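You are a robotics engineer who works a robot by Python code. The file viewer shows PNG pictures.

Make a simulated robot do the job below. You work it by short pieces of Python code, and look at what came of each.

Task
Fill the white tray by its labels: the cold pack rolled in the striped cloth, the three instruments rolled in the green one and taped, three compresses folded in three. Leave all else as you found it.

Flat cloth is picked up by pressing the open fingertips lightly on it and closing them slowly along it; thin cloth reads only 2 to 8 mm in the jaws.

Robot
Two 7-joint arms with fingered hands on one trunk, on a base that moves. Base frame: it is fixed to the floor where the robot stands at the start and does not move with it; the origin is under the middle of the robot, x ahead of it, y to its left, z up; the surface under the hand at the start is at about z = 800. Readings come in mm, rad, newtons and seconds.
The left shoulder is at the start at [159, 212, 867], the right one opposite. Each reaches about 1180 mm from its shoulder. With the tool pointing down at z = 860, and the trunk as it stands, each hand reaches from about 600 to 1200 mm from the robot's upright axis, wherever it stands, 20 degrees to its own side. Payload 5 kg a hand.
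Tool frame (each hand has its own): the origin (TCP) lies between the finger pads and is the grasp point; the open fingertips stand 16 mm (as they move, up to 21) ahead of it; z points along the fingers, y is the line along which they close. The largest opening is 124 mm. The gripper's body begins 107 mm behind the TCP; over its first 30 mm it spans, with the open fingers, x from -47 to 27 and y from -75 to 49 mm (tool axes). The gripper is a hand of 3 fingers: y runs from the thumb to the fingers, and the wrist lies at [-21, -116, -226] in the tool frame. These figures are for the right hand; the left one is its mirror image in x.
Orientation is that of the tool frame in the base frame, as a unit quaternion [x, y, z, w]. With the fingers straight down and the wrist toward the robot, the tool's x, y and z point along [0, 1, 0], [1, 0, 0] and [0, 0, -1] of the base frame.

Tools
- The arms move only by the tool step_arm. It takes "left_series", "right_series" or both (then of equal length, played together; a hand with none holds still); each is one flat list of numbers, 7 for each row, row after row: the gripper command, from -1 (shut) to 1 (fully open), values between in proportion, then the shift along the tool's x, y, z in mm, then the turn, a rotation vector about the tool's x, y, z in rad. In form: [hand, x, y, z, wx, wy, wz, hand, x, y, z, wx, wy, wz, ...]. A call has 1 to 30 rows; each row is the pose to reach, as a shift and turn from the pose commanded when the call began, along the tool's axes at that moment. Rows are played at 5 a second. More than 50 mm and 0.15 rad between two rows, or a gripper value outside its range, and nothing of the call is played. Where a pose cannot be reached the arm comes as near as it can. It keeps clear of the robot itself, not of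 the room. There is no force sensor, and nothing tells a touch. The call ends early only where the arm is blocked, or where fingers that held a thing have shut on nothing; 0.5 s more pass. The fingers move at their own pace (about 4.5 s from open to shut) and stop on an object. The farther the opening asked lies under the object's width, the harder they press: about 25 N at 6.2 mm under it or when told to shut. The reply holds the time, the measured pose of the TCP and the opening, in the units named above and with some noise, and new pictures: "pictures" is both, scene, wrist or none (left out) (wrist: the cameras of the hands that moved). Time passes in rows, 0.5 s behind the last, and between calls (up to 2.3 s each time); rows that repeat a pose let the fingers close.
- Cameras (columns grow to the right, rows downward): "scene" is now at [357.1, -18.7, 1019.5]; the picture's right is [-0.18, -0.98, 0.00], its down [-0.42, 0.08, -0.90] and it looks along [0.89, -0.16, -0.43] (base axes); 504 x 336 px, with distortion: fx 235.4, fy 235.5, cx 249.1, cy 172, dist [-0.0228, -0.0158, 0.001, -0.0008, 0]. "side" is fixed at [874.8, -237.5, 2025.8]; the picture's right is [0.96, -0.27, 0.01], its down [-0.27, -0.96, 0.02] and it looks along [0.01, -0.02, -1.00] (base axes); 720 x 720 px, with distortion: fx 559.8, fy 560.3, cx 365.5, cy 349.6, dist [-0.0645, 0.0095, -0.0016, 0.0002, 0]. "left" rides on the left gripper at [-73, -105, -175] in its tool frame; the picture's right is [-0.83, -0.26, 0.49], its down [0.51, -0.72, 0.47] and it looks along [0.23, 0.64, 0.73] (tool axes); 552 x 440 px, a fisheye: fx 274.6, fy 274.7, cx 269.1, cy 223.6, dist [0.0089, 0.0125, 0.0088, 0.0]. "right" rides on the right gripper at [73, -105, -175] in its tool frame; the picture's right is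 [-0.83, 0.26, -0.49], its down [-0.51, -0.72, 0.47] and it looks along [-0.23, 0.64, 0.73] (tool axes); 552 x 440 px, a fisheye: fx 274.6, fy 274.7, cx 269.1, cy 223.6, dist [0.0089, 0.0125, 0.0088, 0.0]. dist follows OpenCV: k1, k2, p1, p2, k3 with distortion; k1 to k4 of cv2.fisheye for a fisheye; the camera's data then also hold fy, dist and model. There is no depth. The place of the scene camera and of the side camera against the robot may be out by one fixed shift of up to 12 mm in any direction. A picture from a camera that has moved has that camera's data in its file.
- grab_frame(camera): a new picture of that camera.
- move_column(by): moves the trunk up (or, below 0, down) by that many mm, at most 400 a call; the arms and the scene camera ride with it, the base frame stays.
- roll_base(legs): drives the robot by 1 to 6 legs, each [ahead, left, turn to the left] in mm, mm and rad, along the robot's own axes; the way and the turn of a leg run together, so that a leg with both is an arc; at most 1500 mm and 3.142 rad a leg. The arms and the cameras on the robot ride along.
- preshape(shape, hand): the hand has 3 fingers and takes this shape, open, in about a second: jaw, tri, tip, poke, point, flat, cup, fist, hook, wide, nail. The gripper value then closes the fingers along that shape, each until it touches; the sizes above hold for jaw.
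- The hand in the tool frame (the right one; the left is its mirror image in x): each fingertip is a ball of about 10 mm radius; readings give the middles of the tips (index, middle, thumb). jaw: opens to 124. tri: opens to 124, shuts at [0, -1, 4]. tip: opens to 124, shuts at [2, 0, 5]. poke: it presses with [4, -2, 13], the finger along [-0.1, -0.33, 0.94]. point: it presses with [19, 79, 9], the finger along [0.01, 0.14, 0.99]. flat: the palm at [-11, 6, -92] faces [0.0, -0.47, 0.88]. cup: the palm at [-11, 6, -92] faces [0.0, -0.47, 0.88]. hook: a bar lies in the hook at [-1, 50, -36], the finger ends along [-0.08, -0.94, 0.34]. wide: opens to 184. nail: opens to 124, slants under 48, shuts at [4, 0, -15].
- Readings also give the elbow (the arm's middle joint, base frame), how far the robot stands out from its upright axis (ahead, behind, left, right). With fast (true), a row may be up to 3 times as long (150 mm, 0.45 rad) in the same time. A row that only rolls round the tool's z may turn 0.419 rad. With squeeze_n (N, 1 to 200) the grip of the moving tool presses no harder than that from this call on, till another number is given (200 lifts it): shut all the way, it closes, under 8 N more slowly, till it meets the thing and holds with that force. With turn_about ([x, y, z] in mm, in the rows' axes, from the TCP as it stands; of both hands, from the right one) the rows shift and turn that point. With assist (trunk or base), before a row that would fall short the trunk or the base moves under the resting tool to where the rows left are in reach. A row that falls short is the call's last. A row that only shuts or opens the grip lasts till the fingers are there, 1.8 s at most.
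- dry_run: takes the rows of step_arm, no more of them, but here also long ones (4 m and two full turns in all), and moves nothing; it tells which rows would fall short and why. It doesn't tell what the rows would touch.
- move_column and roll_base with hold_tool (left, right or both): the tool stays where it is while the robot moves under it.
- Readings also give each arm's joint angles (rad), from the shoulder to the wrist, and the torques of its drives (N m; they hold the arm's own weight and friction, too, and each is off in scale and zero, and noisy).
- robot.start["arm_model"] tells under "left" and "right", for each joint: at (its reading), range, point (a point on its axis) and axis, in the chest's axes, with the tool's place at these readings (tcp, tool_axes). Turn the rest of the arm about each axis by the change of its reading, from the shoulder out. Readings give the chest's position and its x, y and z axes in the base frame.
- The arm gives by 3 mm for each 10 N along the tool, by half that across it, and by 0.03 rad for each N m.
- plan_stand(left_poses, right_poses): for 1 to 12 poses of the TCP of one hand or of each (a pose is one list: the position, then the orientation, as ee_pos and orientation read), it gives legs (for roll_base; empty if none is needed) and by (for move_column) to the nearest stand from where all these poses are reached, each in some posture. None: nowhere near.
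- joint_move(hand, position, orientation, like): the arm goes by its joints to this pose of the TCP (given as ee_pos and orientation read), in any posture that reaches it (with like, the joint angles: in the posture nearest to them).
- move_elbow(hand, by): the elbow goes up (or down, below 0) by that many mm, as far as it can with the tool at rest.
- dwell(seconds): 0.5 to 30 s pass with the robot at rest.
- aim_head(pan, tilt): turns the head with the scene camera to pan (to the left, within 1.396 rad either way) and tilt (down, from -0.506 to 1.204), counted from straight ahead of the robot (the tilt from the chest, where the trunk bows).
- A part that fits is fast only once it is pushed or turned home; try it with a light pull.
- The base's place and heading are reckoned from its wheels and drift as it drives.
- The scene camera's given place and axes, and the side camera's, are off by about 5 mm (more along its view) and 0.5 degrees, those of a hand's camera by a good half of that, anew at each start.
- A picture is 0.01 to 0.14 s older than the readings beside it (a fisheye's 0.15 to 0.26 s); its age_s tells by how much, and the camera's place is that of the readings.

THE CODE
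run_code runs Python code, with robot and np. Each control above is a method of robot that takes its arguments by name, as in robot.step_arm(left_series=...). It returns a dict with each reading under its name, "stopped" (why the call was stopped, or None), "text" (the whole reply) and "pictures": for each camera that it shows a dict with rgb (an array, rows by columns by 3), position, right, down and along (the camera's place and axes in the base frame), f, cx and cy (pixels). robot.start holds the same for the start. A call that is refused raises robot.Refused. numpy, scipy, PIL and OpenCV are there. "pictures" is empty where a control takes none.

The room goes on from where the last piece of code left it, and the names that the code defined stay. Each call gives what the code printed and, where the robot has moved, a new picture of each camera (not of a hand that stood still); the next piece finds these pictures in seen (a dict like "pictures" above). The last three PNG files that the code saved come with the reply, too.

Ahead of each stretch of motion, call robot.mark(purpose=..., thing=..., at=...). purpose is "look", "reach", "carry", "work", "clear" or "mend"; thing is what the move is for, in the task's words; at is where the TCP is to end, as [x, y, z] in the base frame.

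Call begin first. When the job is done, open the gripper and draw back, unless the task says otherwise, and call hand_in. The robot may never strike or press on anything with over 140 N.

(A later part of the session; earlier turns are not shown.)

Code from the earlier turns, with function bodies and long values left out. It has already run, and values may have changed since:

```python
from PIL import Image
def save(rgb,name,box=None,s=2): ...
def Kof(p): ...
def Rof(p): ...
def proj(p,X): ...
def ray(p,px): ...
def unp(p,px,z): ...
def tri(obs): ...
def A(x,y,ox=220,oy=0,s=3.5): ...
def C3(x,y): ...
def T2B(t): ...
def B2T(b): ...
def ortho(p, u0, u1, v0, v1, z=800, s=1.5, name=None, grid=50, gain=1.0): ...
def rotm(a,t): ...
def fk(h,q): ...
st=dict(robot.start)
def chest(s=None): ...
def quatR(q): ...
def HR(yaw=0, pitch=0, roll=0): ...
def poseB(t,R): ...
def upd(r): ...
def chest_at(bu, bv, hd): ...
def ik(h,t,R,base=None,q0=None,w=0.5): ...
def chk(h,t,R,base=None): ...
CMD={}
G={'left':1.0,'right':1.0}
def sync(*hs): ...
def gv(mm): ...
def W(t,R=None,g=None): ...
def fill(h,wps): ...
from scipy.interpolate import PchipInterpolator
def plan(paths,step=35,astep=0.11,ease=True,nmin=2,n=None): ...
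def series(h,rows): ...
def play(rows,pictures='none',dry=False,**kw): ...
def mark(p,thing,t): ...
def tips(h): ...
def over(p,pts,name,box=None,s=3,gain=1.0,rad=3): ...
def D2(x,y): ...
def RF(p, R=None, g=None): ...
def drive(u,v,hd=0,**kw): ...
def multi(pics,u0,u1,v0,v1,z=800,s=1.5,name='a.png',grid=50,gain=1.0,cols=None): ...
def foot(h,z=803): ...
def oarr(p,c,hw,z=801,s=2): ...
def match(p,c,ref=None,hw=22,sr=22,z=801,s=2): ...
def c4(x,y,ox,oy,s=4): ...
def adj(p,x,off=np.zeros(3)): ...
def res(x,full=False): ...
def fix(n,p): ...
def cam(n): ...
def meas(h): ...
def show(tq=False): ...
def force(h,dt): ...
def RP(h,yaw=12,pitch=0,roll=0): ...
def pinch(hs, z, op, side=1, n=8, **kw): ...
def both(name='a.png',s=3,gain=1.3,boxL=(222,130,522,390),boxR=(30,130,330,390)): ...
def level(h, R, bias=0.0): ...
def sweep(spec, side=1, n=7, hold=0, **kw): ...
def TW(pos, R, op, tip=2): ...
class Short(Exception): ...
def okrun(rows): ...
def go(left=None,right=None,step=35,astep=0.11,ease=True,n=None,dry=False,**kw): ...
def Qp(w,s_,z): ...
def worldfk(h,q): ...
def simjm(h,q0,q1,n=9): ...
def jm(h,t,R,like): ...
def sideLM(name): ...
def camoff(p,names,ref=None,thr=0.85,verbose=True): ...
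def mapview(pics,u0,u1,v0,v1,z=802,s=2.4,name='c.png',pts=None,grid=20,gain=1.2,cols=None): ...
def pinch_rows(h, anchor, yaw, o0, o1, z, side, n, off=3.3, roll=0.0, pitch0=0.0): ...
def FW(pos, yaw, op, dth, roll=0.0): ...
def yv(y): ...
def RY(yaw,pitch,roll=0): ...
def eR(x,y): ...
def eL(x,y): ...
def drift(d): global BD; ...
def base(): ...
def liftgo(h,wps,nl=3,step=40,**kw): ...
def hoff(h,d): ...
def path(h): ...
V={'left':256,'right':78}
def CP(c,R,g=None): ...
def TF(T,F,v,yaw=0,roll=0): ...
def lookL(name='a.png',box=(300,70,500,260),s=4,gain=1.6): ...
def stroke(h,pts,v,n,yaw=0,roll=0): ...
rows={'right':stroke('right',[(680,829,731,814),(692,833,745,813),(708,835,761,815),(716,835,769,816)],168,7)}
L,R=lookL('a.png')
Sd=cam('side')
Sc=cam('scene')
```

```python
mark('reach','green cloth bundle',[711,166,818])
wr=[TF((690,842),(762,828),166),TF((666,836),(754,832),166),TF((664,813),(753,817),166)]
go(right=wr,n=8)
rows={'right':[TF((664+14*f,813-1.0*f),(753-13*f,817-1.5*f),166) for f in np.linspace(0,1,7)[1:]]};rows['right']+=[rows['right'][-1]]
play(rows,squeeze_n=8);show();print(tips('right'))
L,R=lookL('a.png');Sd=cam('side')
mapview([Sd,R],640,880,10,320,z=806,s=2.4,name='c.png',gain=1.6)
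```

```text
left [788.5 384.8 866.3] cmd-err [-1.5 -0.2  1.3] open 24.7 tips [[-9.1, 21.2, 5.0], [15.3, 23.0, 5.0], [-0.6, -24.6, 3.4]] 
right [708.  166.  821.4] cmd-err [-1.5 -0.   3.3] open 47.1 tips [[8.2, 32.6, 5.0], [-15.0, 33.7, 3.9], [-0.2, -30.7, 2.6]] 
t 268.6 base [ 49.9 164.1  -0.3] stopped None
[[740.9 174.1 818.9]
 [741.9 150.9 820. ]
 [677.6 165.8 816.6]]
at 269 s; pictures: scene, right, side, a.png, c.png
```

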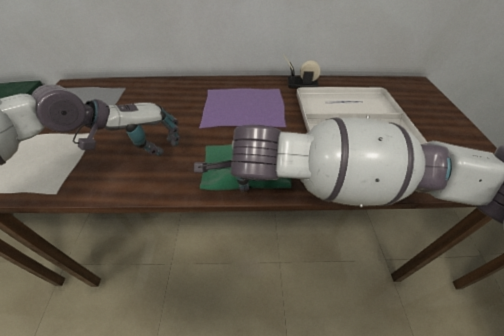

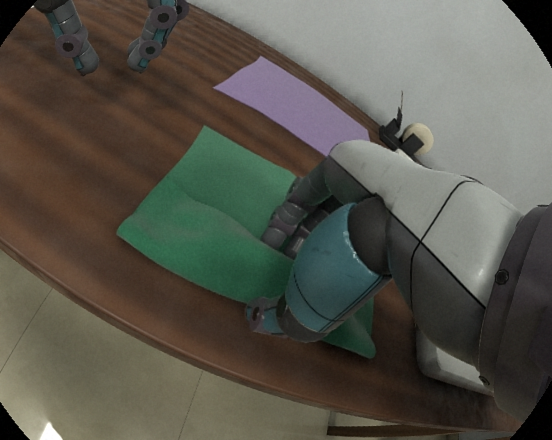

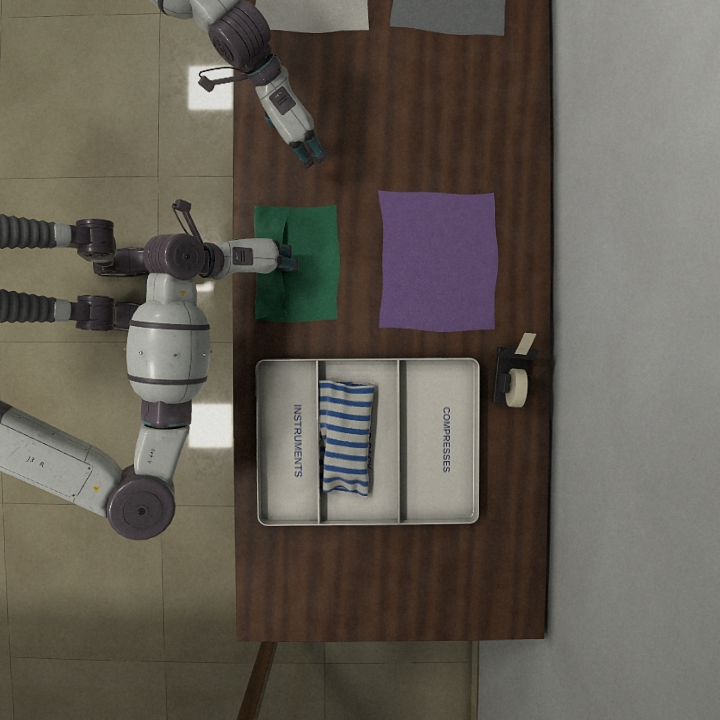

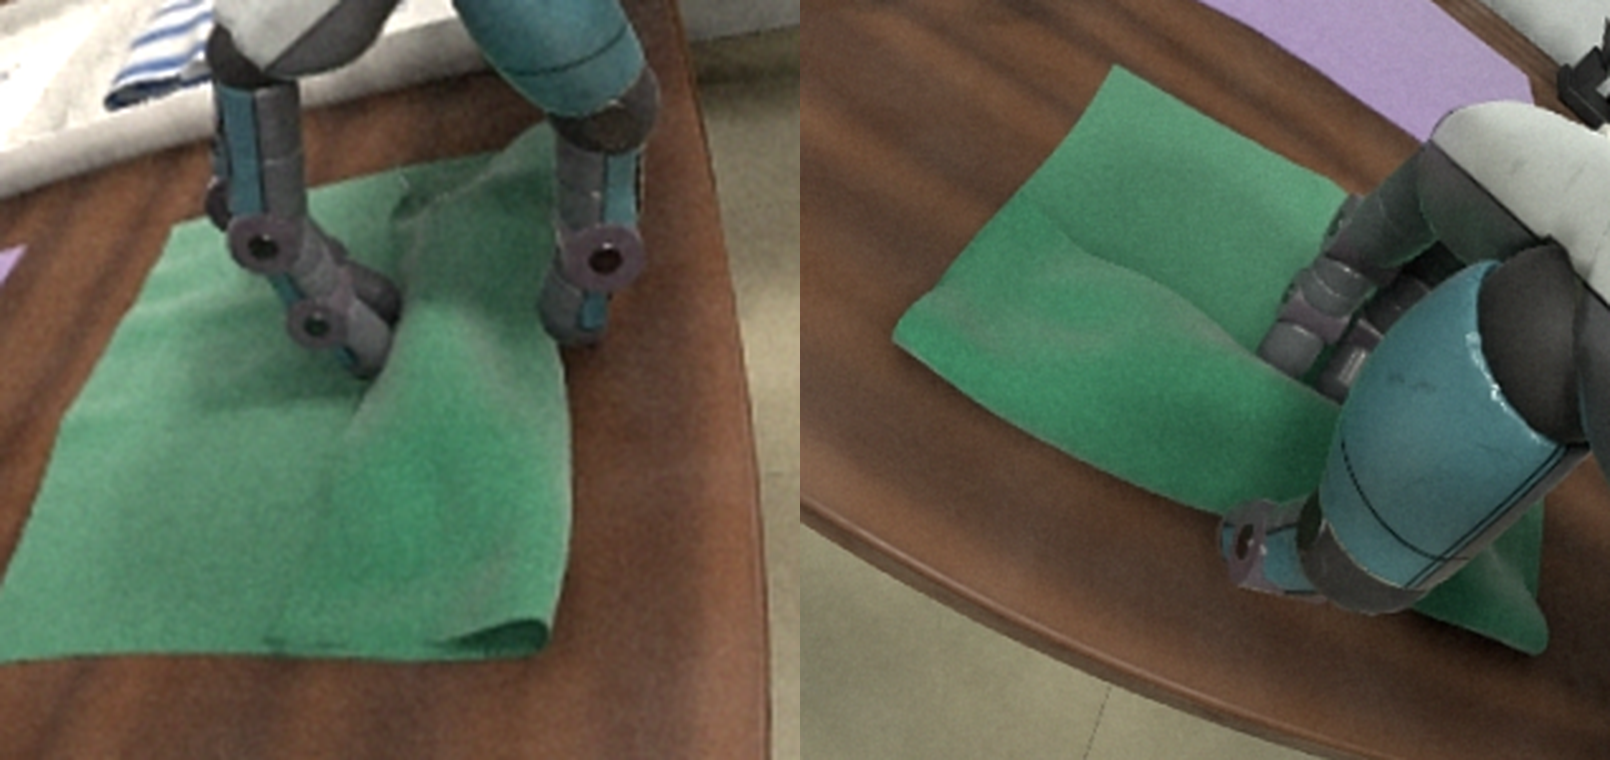

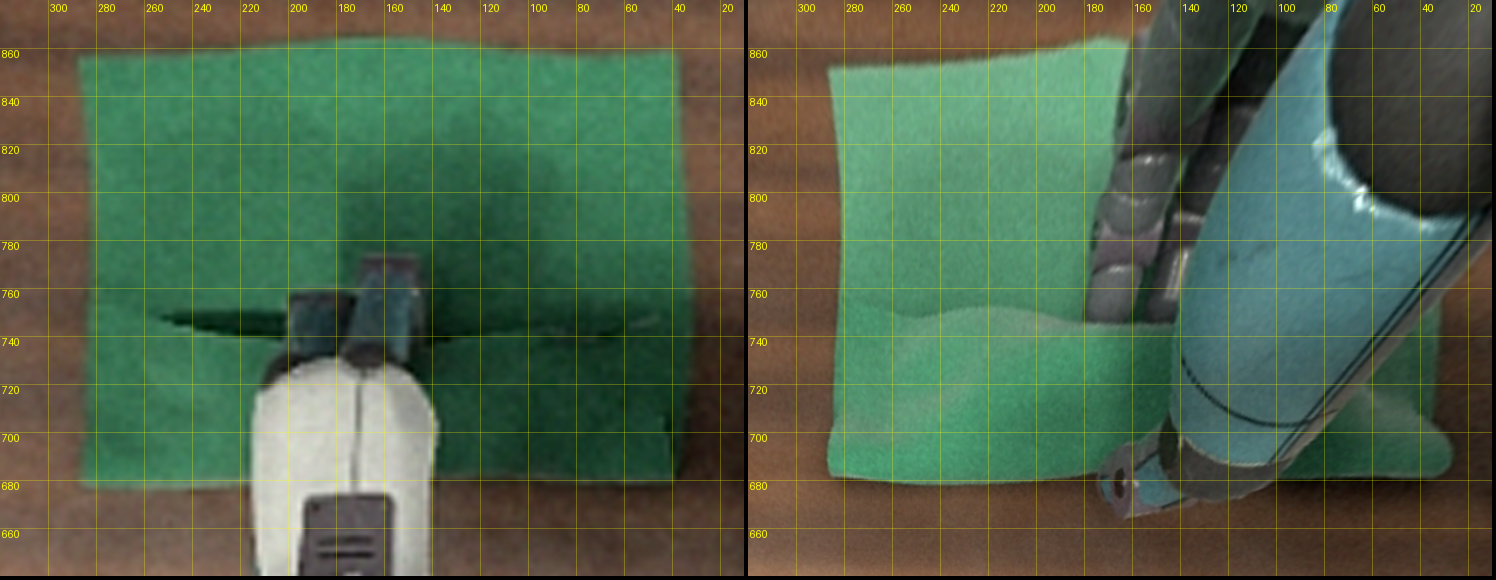

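```python
mark('work','green cloth: turn the tail to the table edge',[762,166,822])
p0,R0=CMD['right'];p0=p0+[0,0,3.5];M0=np.array([770,162,0.]);M1=np.array([787,172,0.]);g0=gv(36)
def turnpose(th):
    f=min(1,th/35);f=f*f*(3-2*f);Rz=rotm([0,0,1],np.radians(th));return (M0+(M1-M0)*f+Rz@(p0-M0),Rz@R0,g0)
rows={'right':[turnpose(t) for t in [0,3,9,17,27,38,50,62,74,84,90]]}
print(okrun(rows));play(rows);show();Sd=cam('side');R=cam('right');L=cam('left')
mapview([Sd,R,L],610,970,-10,360,z=806,s=1.6,name='c.png',gain=1.6)
```

```text
(True, 'every row is in reach')
Traceback (most recent call last):
  File "code97", line 6, in <module>
    print(okrun(rows));play(rows);show();Sd=cam('side');R=cam('right');L=cam('left')
                       ~~~~^^^^^^
  File "code8", line 44, in play
    r=upd(robot.step_arm(**{h+'_series':series(h,v) for h,v in part.items()},pictures=pictures if k==nch-1 else 'none',**kw))
          ~~~~~~~~~~~~~~^^^^^^^^^^^^^^^^^^^^^^^^^^^^^^^^^^^^^^^^^^^^^^^^^^^^^^^^^^^^^^^^^^^^^^^^^^^^^^^^^^^^^^^^^^^^^^^^^^^^
Refused: row 5 steps farther than a row can; nothing moved
at 269 s; pictures: scene, side
```

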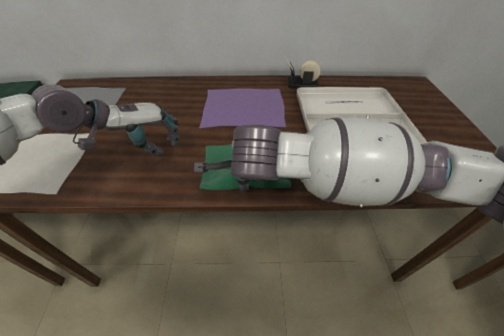

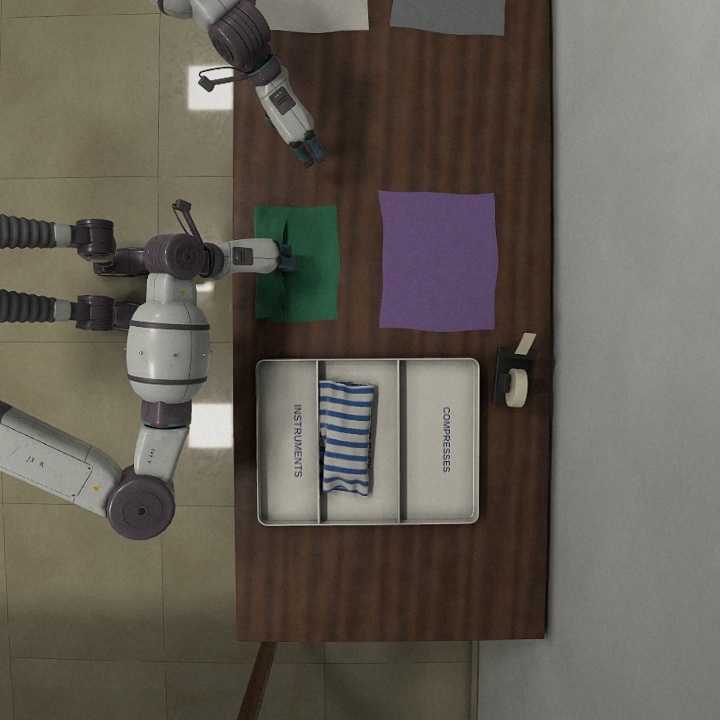

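```python
rows={'right':[turnpose(t) for t in [1,5,11,18,26,34,42,50,58,66,74,81,87,90]]}
play(rows);show();Sd=cam('side');R=cam('right');L=cam('left')
mapview([Sd,R,L],610,970,-10,360,z=806,s=1.6,name='c.png',gain=1.6)
```

```text
left [788.5 384.9 866.3] cmd-err [-1.5 -0.1  1.3] open 24.7 tips [[-9.1, 21.2, 5.0], [15.3, 23.0, 5.0], [-0.6, -24.6, 3.4]] 
right [781.4 111.9 824.8] cmd-err [-1.6  0.5  3.2] open 41.8 tips [[9.3, 31.0, 4.9], [-15.2, 30.1, 3.5], [0.7, -28.3, 3.5]] 
t 271.8 base [ 49.9 164.1  -0.3] stopped None
at 272 s; pictures: scene, right, side, c.png
```

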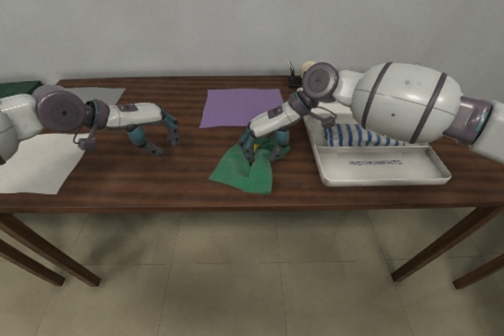

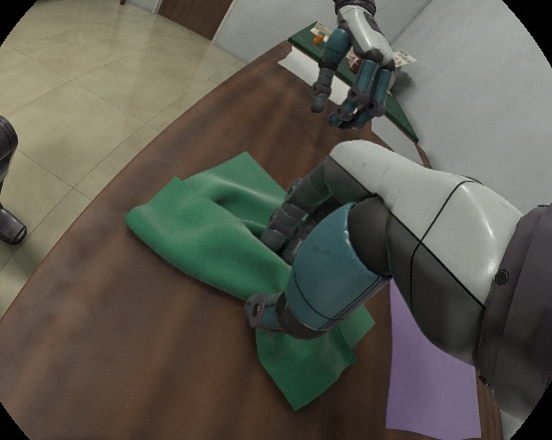

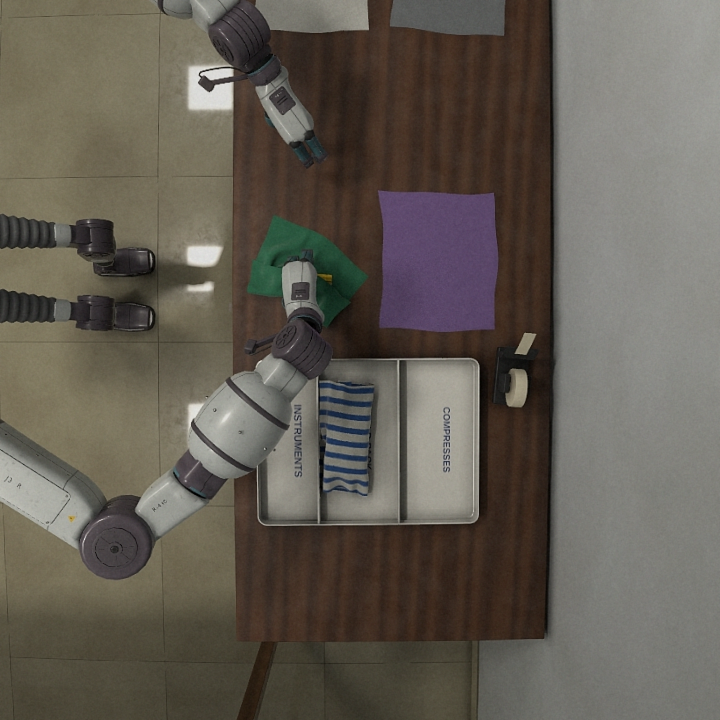

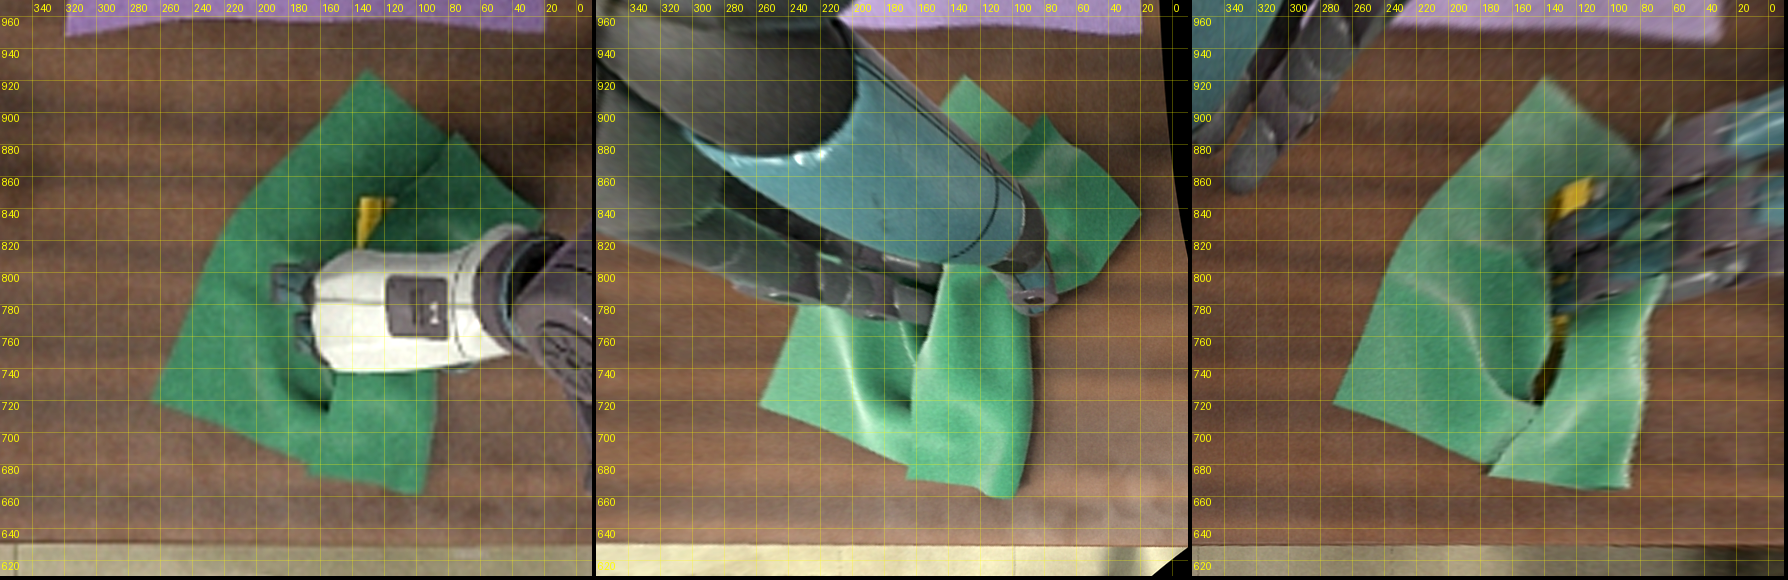

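```python
mark('mend','green cloth: lagging tail corner',[882,255,820])
def FP(pos,yaw,op=25,pit=-8): return TW(pos,HR(yaw,pit),op,0)
p,R_=CMD['right']
wl=[W([850,330,880],HR(-85,0)),FP([891,160,850],-120),FP([891,130,824],-125)]
wr=[W(p,None,gv(46)),W(p+[0,0,-1],None,gv(51)),W(p+[0,0,-3],None,gv(52))]
go(left=wl,right=wr,step=30,astep=0.13);show();print(tips('left'),tips('right'))
L=cam('left');R=cam('right');mapview([cam('side'),L],610,970,-10,360,z=803,s=2,name='c.png',gain=1.6,pts=list(tips('left')[:2]))
```

```text
left [902.6 148.  833.8] cmd-err [-0.7  0.3  1.7] open 24.7 tips [[-9.1, 22.4, 5.2], [15.3, 23.0, 5.0], [-0.6, -24.6, 3.4]] 
right [782.2 111.7 821.7] cmd-err [-0.8  0.3  3.1] open 51.7 tips [[8.4, 34.5, 5.4], [-16.0, 35.0, 4.9], [-0.5, -36.1, 2.1]] 
t 275.8 base [ 49.9 164.1  -0.3] stopped None
[[882.9 135.5 825.5]
 [902.6 121.1 825.7]
 [916.3 168.7 833.9]] [[773.8 146.5 818.8]
 [798.2 147.  819.4]
 [782.8  75.9 817.1]]
at 276 s; pictures: scene, right, left, side, c.png
```

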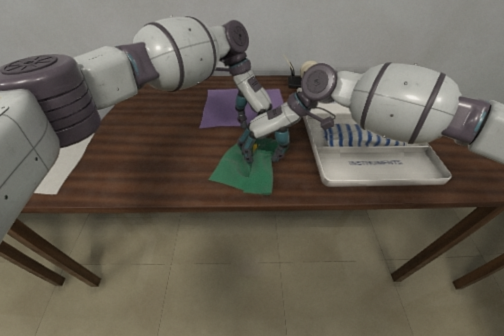

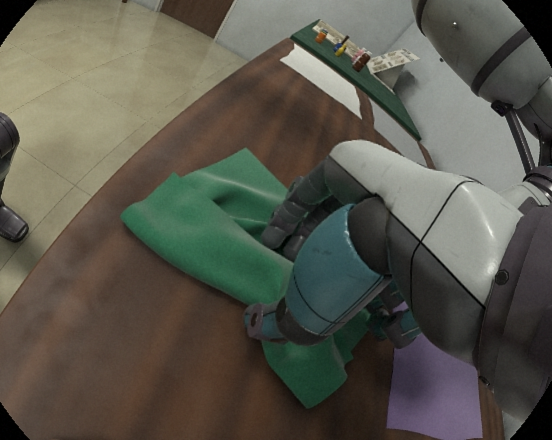

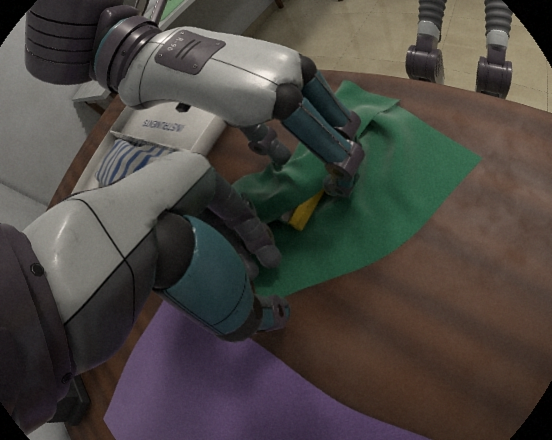

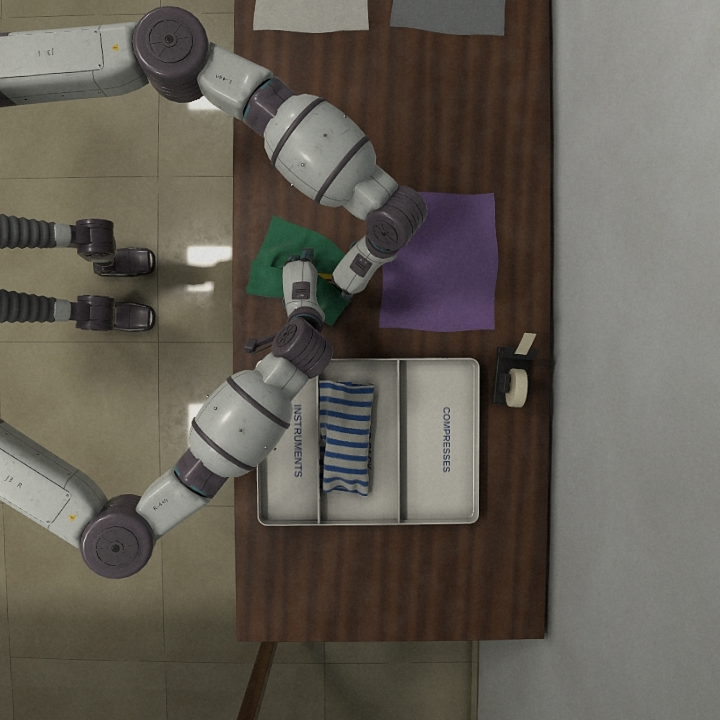

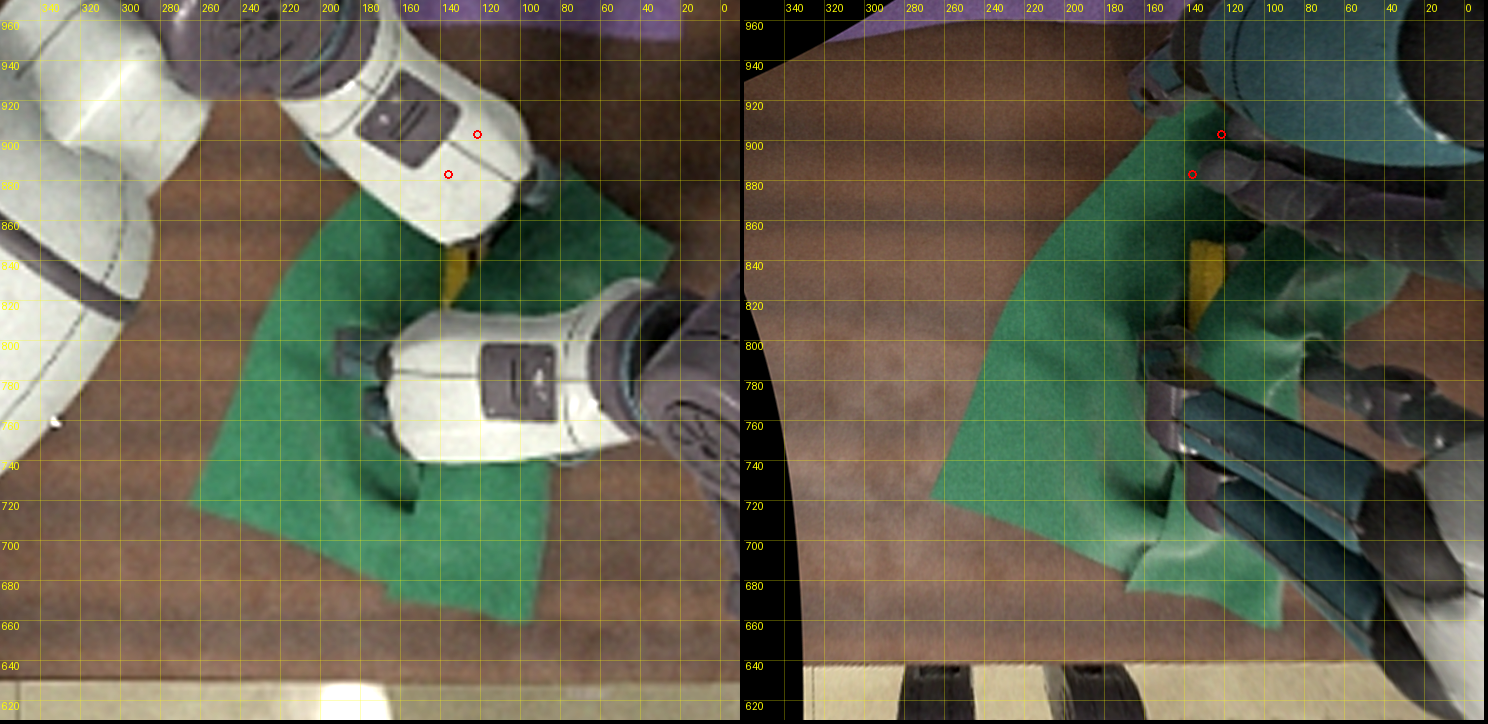

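```python
p,R_=CMD['right']
go(left=[FP([890,130,807.5],-125)],right=[W(p+[0,2.5,0])],n=3);show();print(tips('left'))
rows={'left':[FP([890-6*f,130+95*f,807.5],-125+42*f) for f in [0.04,0.12,0.22,0.33,0.44,0.55,0.66,0.77,0.87,0.95,1]]}
print(okrun(rows));play(rows);show();print(tips('left'))
L=cam('left');R=cam('right');mapview([cam('side'),L],610,970,-10,360,z=803,s=2,name='c.png',gain=1.6,pts=list(tips('left')[:2]))
```

```text
left [902.2 147.  819.4] cmd-err [-0.2 -0.7  3.8] open 25.1 tips [[-8.8, 21.4, 4.7], [15.3, 23.0, 5.0], [-0.6, -24.6, 3.4]] 
right [781.9 113.4 822.2] cmd-err [-1.1 -0.5  3.6] open 51.3 tips [[8.4, 34.5, 5.4], [-16.5, 35.5, 4.0], [-0.7, -37.0, 3.1]] 
t 276.7 base [ 49.8 164.1  -0.3] stopped None
[[883.2 135.2 811.8]
 [902.1 120.1 811.3]
 [915.9 167.7 819.4]]
(True, 'every row is in reach')
left [881.9 245.2 819.4] cmd-err [ 0.5 -1.3  3.8] open 25.5 tips [[-7.5, 22.2, 3.5], [14.3, 22.6, 5.5], [-0.6, -24.6, 3.4]] 
right [782.2 113.4 821.9] cmd-err [-0.8 -0.6  3.3] open 52.4 tips [[8.4, 34.5, 5.4], [-15.5, 35.1, 5.5], [0.1, -37.8, 3.6]] 
t 279.4 base [ 49.8 164.1  -0.3] stopped None
[[877.1 222.9 813. ]
 [898.7 225.4 811. ]
 [878.4 269.8 819.3]]
at 279 s; pictures: scene, left, side, c.png
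```

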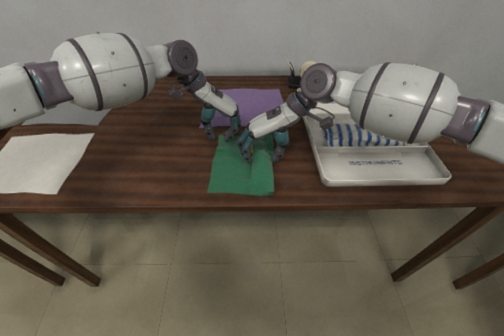

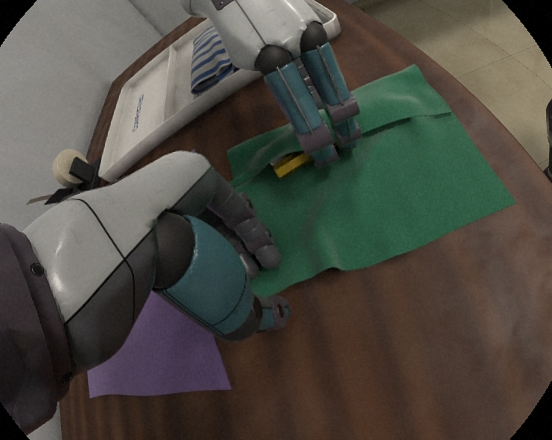

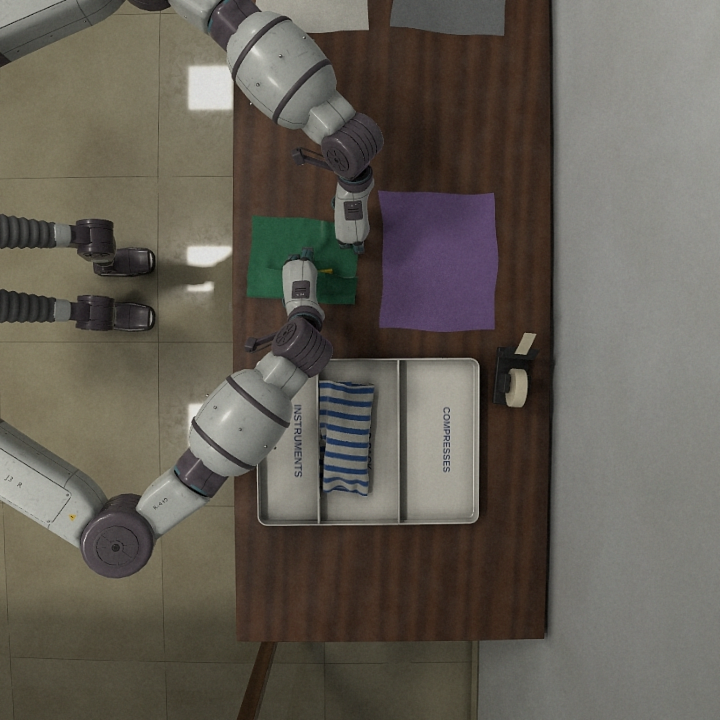

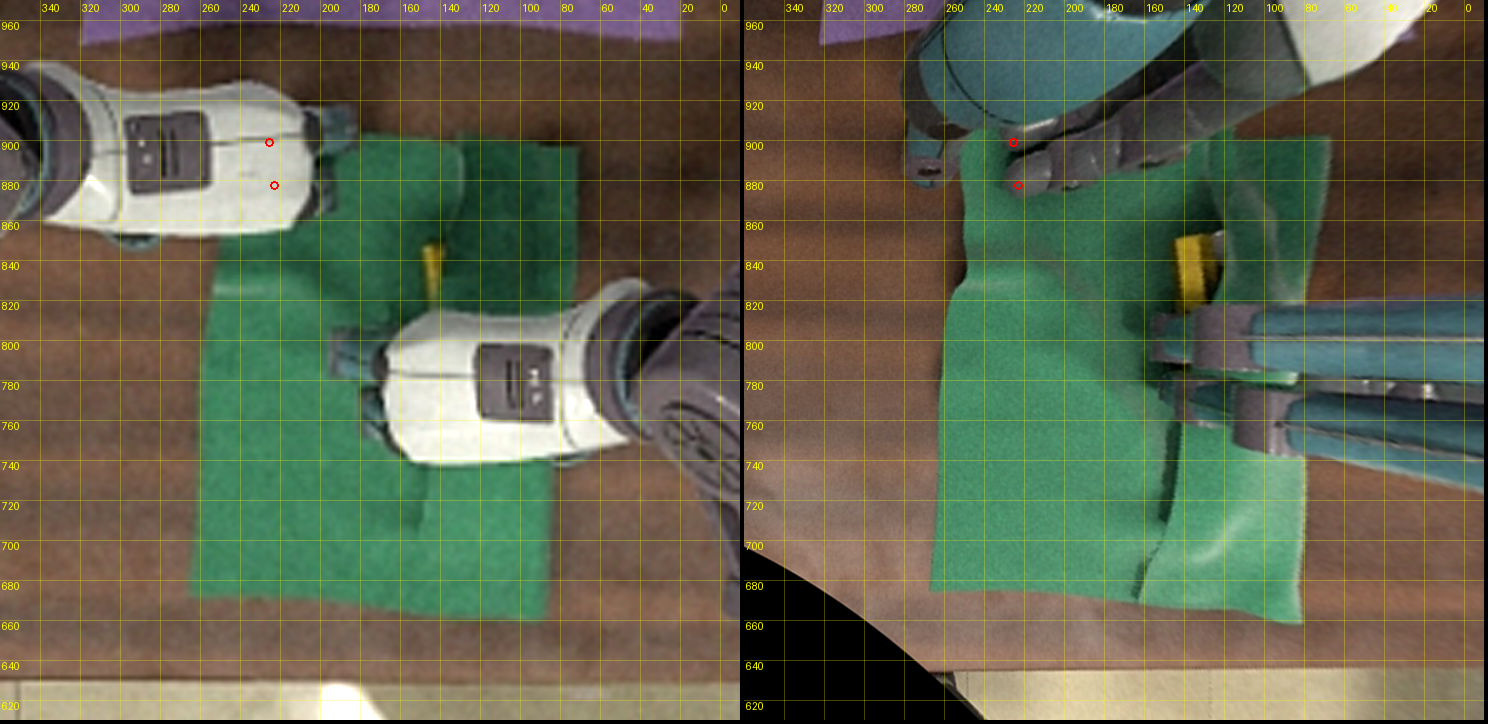

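```python
mark('work','green cloth: turn the tail to the table edge',[849,60,822])
p,R_=CMD['right']
wr=[W(p+[0,1,14],None,gv(56)),W(p+[-10,0,36],HR(84,0),gv(52)),FP([705,118,846],42,40),FP([687,116,826],30,36),FP([686,116,810.5],30,36)]
go(right=wr,step=22,astep=0.13);show();print(tips('right'))
L=cam('left');R=cam('right');mapview([cam('side'),L],610,970,-10,360,z=803,s=2,name='c.png',gain=1.6,pts=list(tips('right')[:2]))
```

```text
left [882.1 245.7 819.6] cmd-err [ 0.7 -0.7  4. ] open 25.5 tips [[-9.3, 22.7, 4.6], [14.8, 23.1, 5.8], [-0.6, -24.6, 3.4]] 
right [661.7 102.8 822.8] cmd-err [-0.9  0.3  3.5] open 37.6 tips [[8.0, 26.6, 3.4], [-15.1, 27.3, 5.1], [0.2, -28.4, 2.6]] 
t 282.3 base [ 49.9 164.1  -0.3] stopped None
[[680.2 122.7 815.9]
 [692.1 102.9 814.1]
 [636.9  88.8 824.1]]
at 282 s; pictures: scene, right, side, c.png
```

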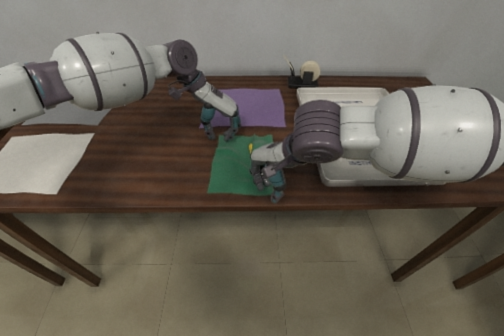

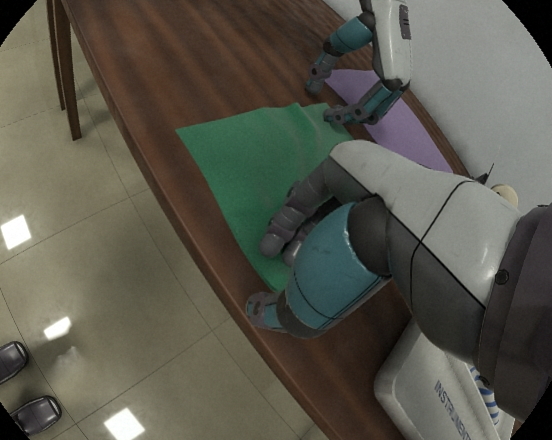

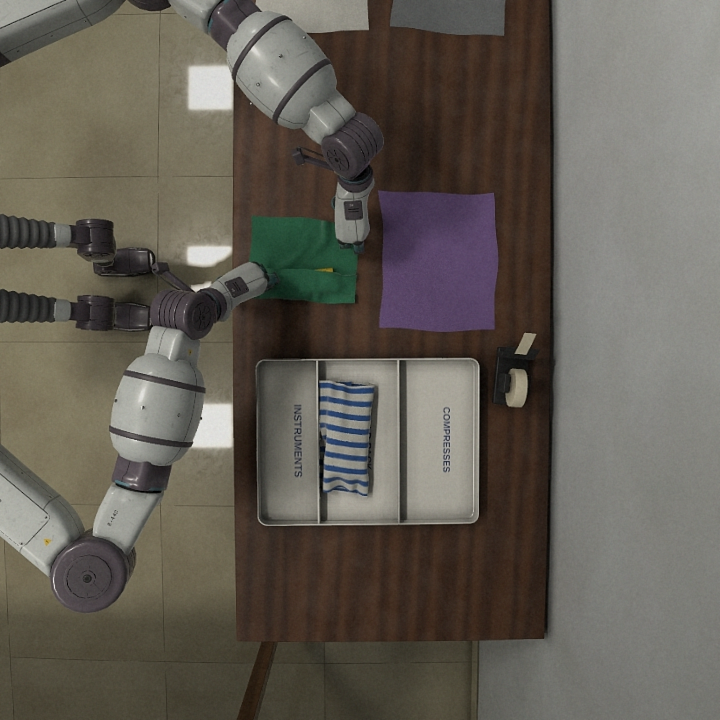

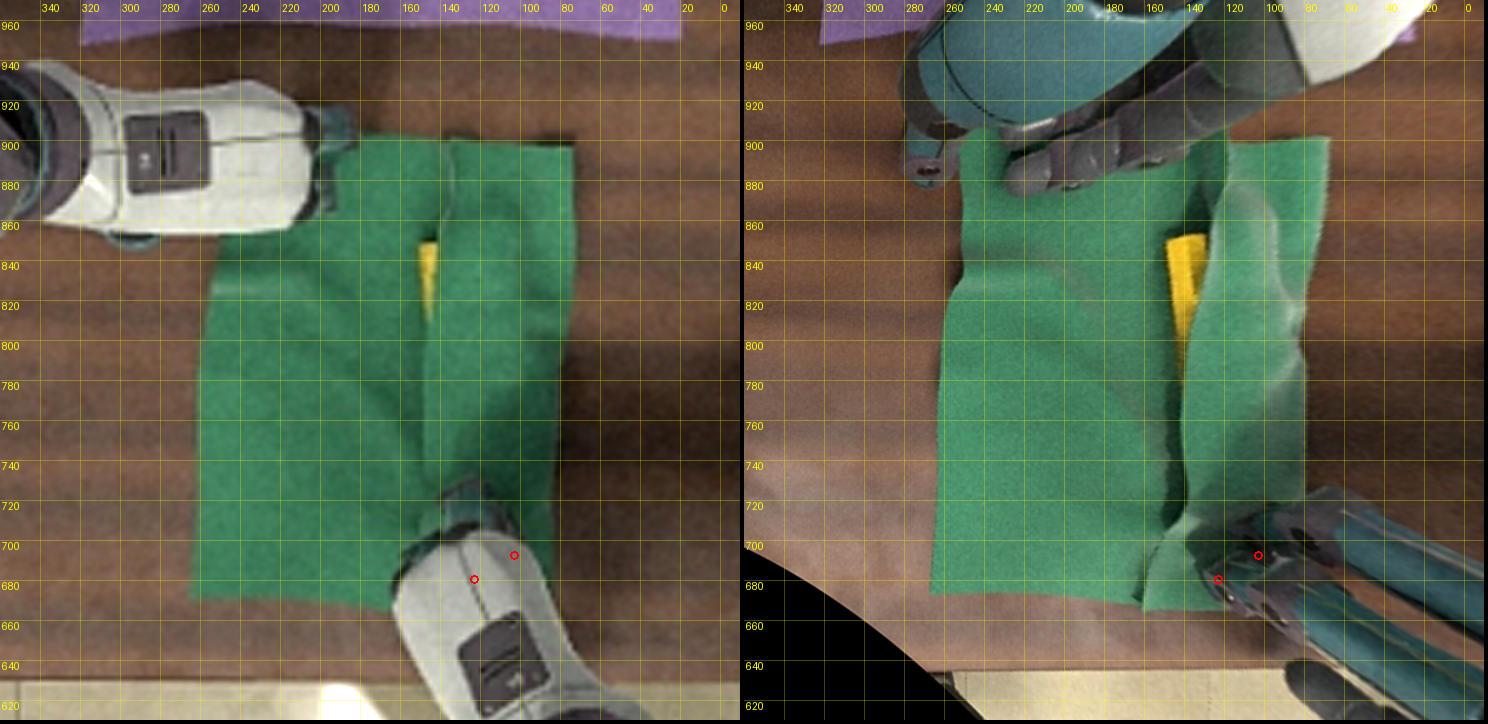

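```python
O=np.array([787,169.,0]);P0={h:(CMD[h][0].copy(),CMD[h][1].copy(),G[h]) for h in V};P0['right'][0][2]-=1.5
def rot2(th,h):
    p,R_,g=P0[h];Rz=rotm([0,0,1],np.radians(th));d=np.array([.88,.47,0])*(1 if h=='left' else -1)*4*min(1,th/30)
    return (O+Rz@(p+d-O),Rz@R_,g)
ths=[0.5,3,8,14,21,28,35,42,49,56,63,70,77,83,88,92,93]
rows={h:[rot2(t,h) for t in ths] for h in V};print(okrun(rows))
play({h:v[:8] for h,v in rows.items()});show();print(tips('left'),tips('right'))
L=cam('left');R=cam('right');mapview([cam('side'),L],610,970,-10,360,z=803,s=2,name='c.png',gain=1.6)
```

```text
(True, 'every row is in reach')
left [807.8 292.  821. ] cmd-err [ 1.1 -1.5  5.4] open 24.3 tips [[-9.3, 22.7, 4.6], [14.8, 23.1, 5.8], [-0.6, -24.6, 3.4]] 
right [735.6  34.4 822.6] cmd-err [-2.1  1.8  4.8] open 38.4 tips [[7.7, 28.2, 5.1], [-14.1, 27.7, 5.0], [0.0, -29.7, 3.4]] 
t 284.4 base [ 49.9 164.1  -0.3] stopped None
[[818.3 270.6 813.6]
 [834.2 288.7 812.3]
 [788.6 307.7 820.8]] [[736.7  62.7 814.1]
 [757.3  55.5 814.2]
 [726.3   5.9 823. ]]
at 284 s; pictures: scene, right, left, side, c.png
```

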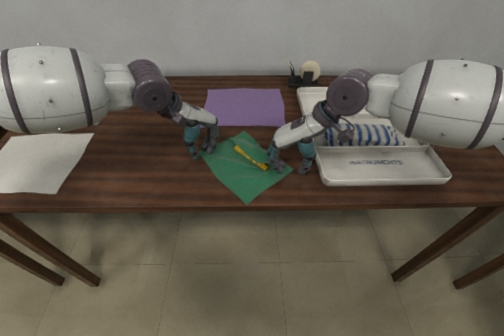

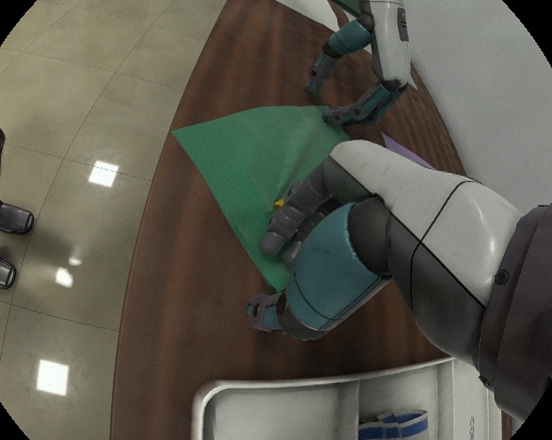

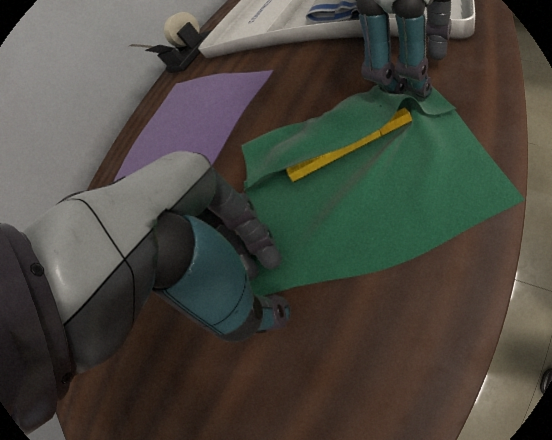

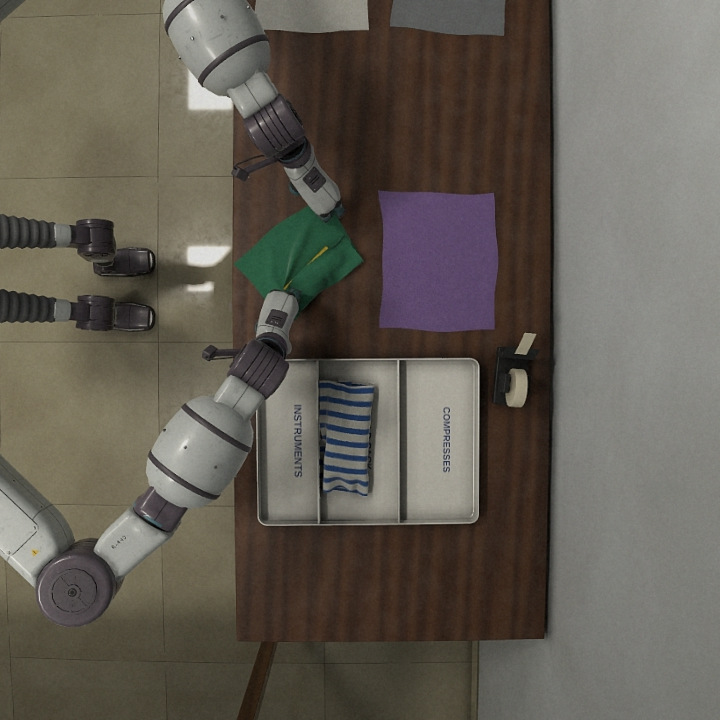

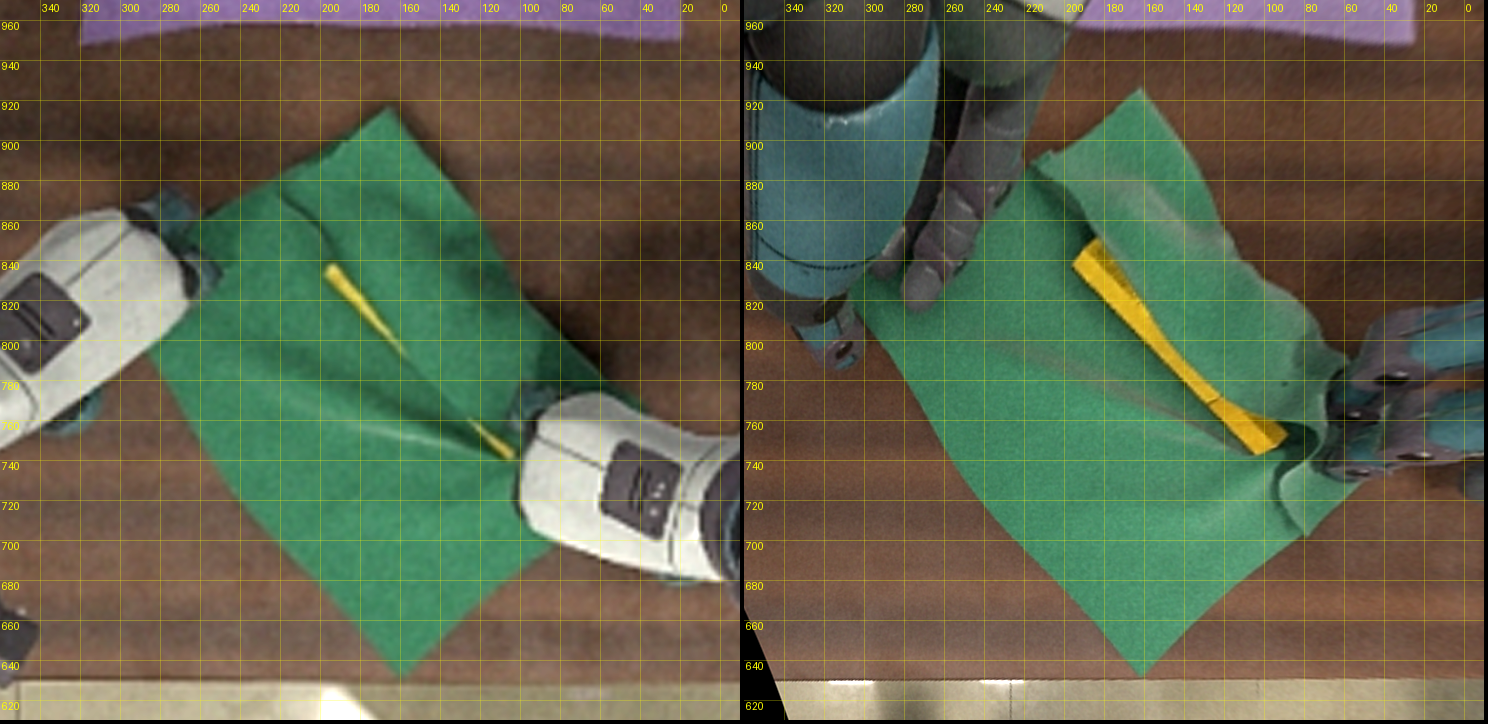

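```python
def rot2(th,h):
    p,R_,g=P0[h];Rz=rotm([0,0,1],np.radians(th));d=np.array([.88,.47,0])*(1 if h=='left' else -1)*1.5
    return (O+Rz@(p+d-O),Rz@R_,g)
rows={h:[rot2(t,h) for t in [46,52,59,66,73,80,86,91,93]] for h in V};print(okrun(rows))
play(rows);show();print(tips('left'),tips('right'))
L=cam('left');R=cam('right');mapview([cam('side'),L,cam('scene')],610,970,-10,360,z=803,s=1.6,name='c.png',gain=1.6)
```

```text
(True, 'every row is in reach')
left [704.9 260.1 820.8] cmd-err [ 0.9 -0.4  5.2] open 25.5 tips [[-7.7, 21.5, 5.2], [14.8, 23.1, 5.8], [-0.6, -24.6, 3.4]] 
right [857.9  47.3 823.7] cmd-err [-2.8  0.3  5.9] open 35.7 tips [[8.4, 26.9, 4.7], [-14.1, 27.7, 5.0], [0.0, -29.7, 3.4]] 
t 286.9 base [ 49.8 164.1  -0.3] stopped None
[[726.5 256.1 812.8]
 [724.2 278.5 812. ]
 [680.5 255.2 820.7]] [[836.5  64.5 815.6]
 [855.   77.4 815.1]
 [874.2  22.3 824.2]]
at 287 s; pictures: scene, right, left, side, c.png
```

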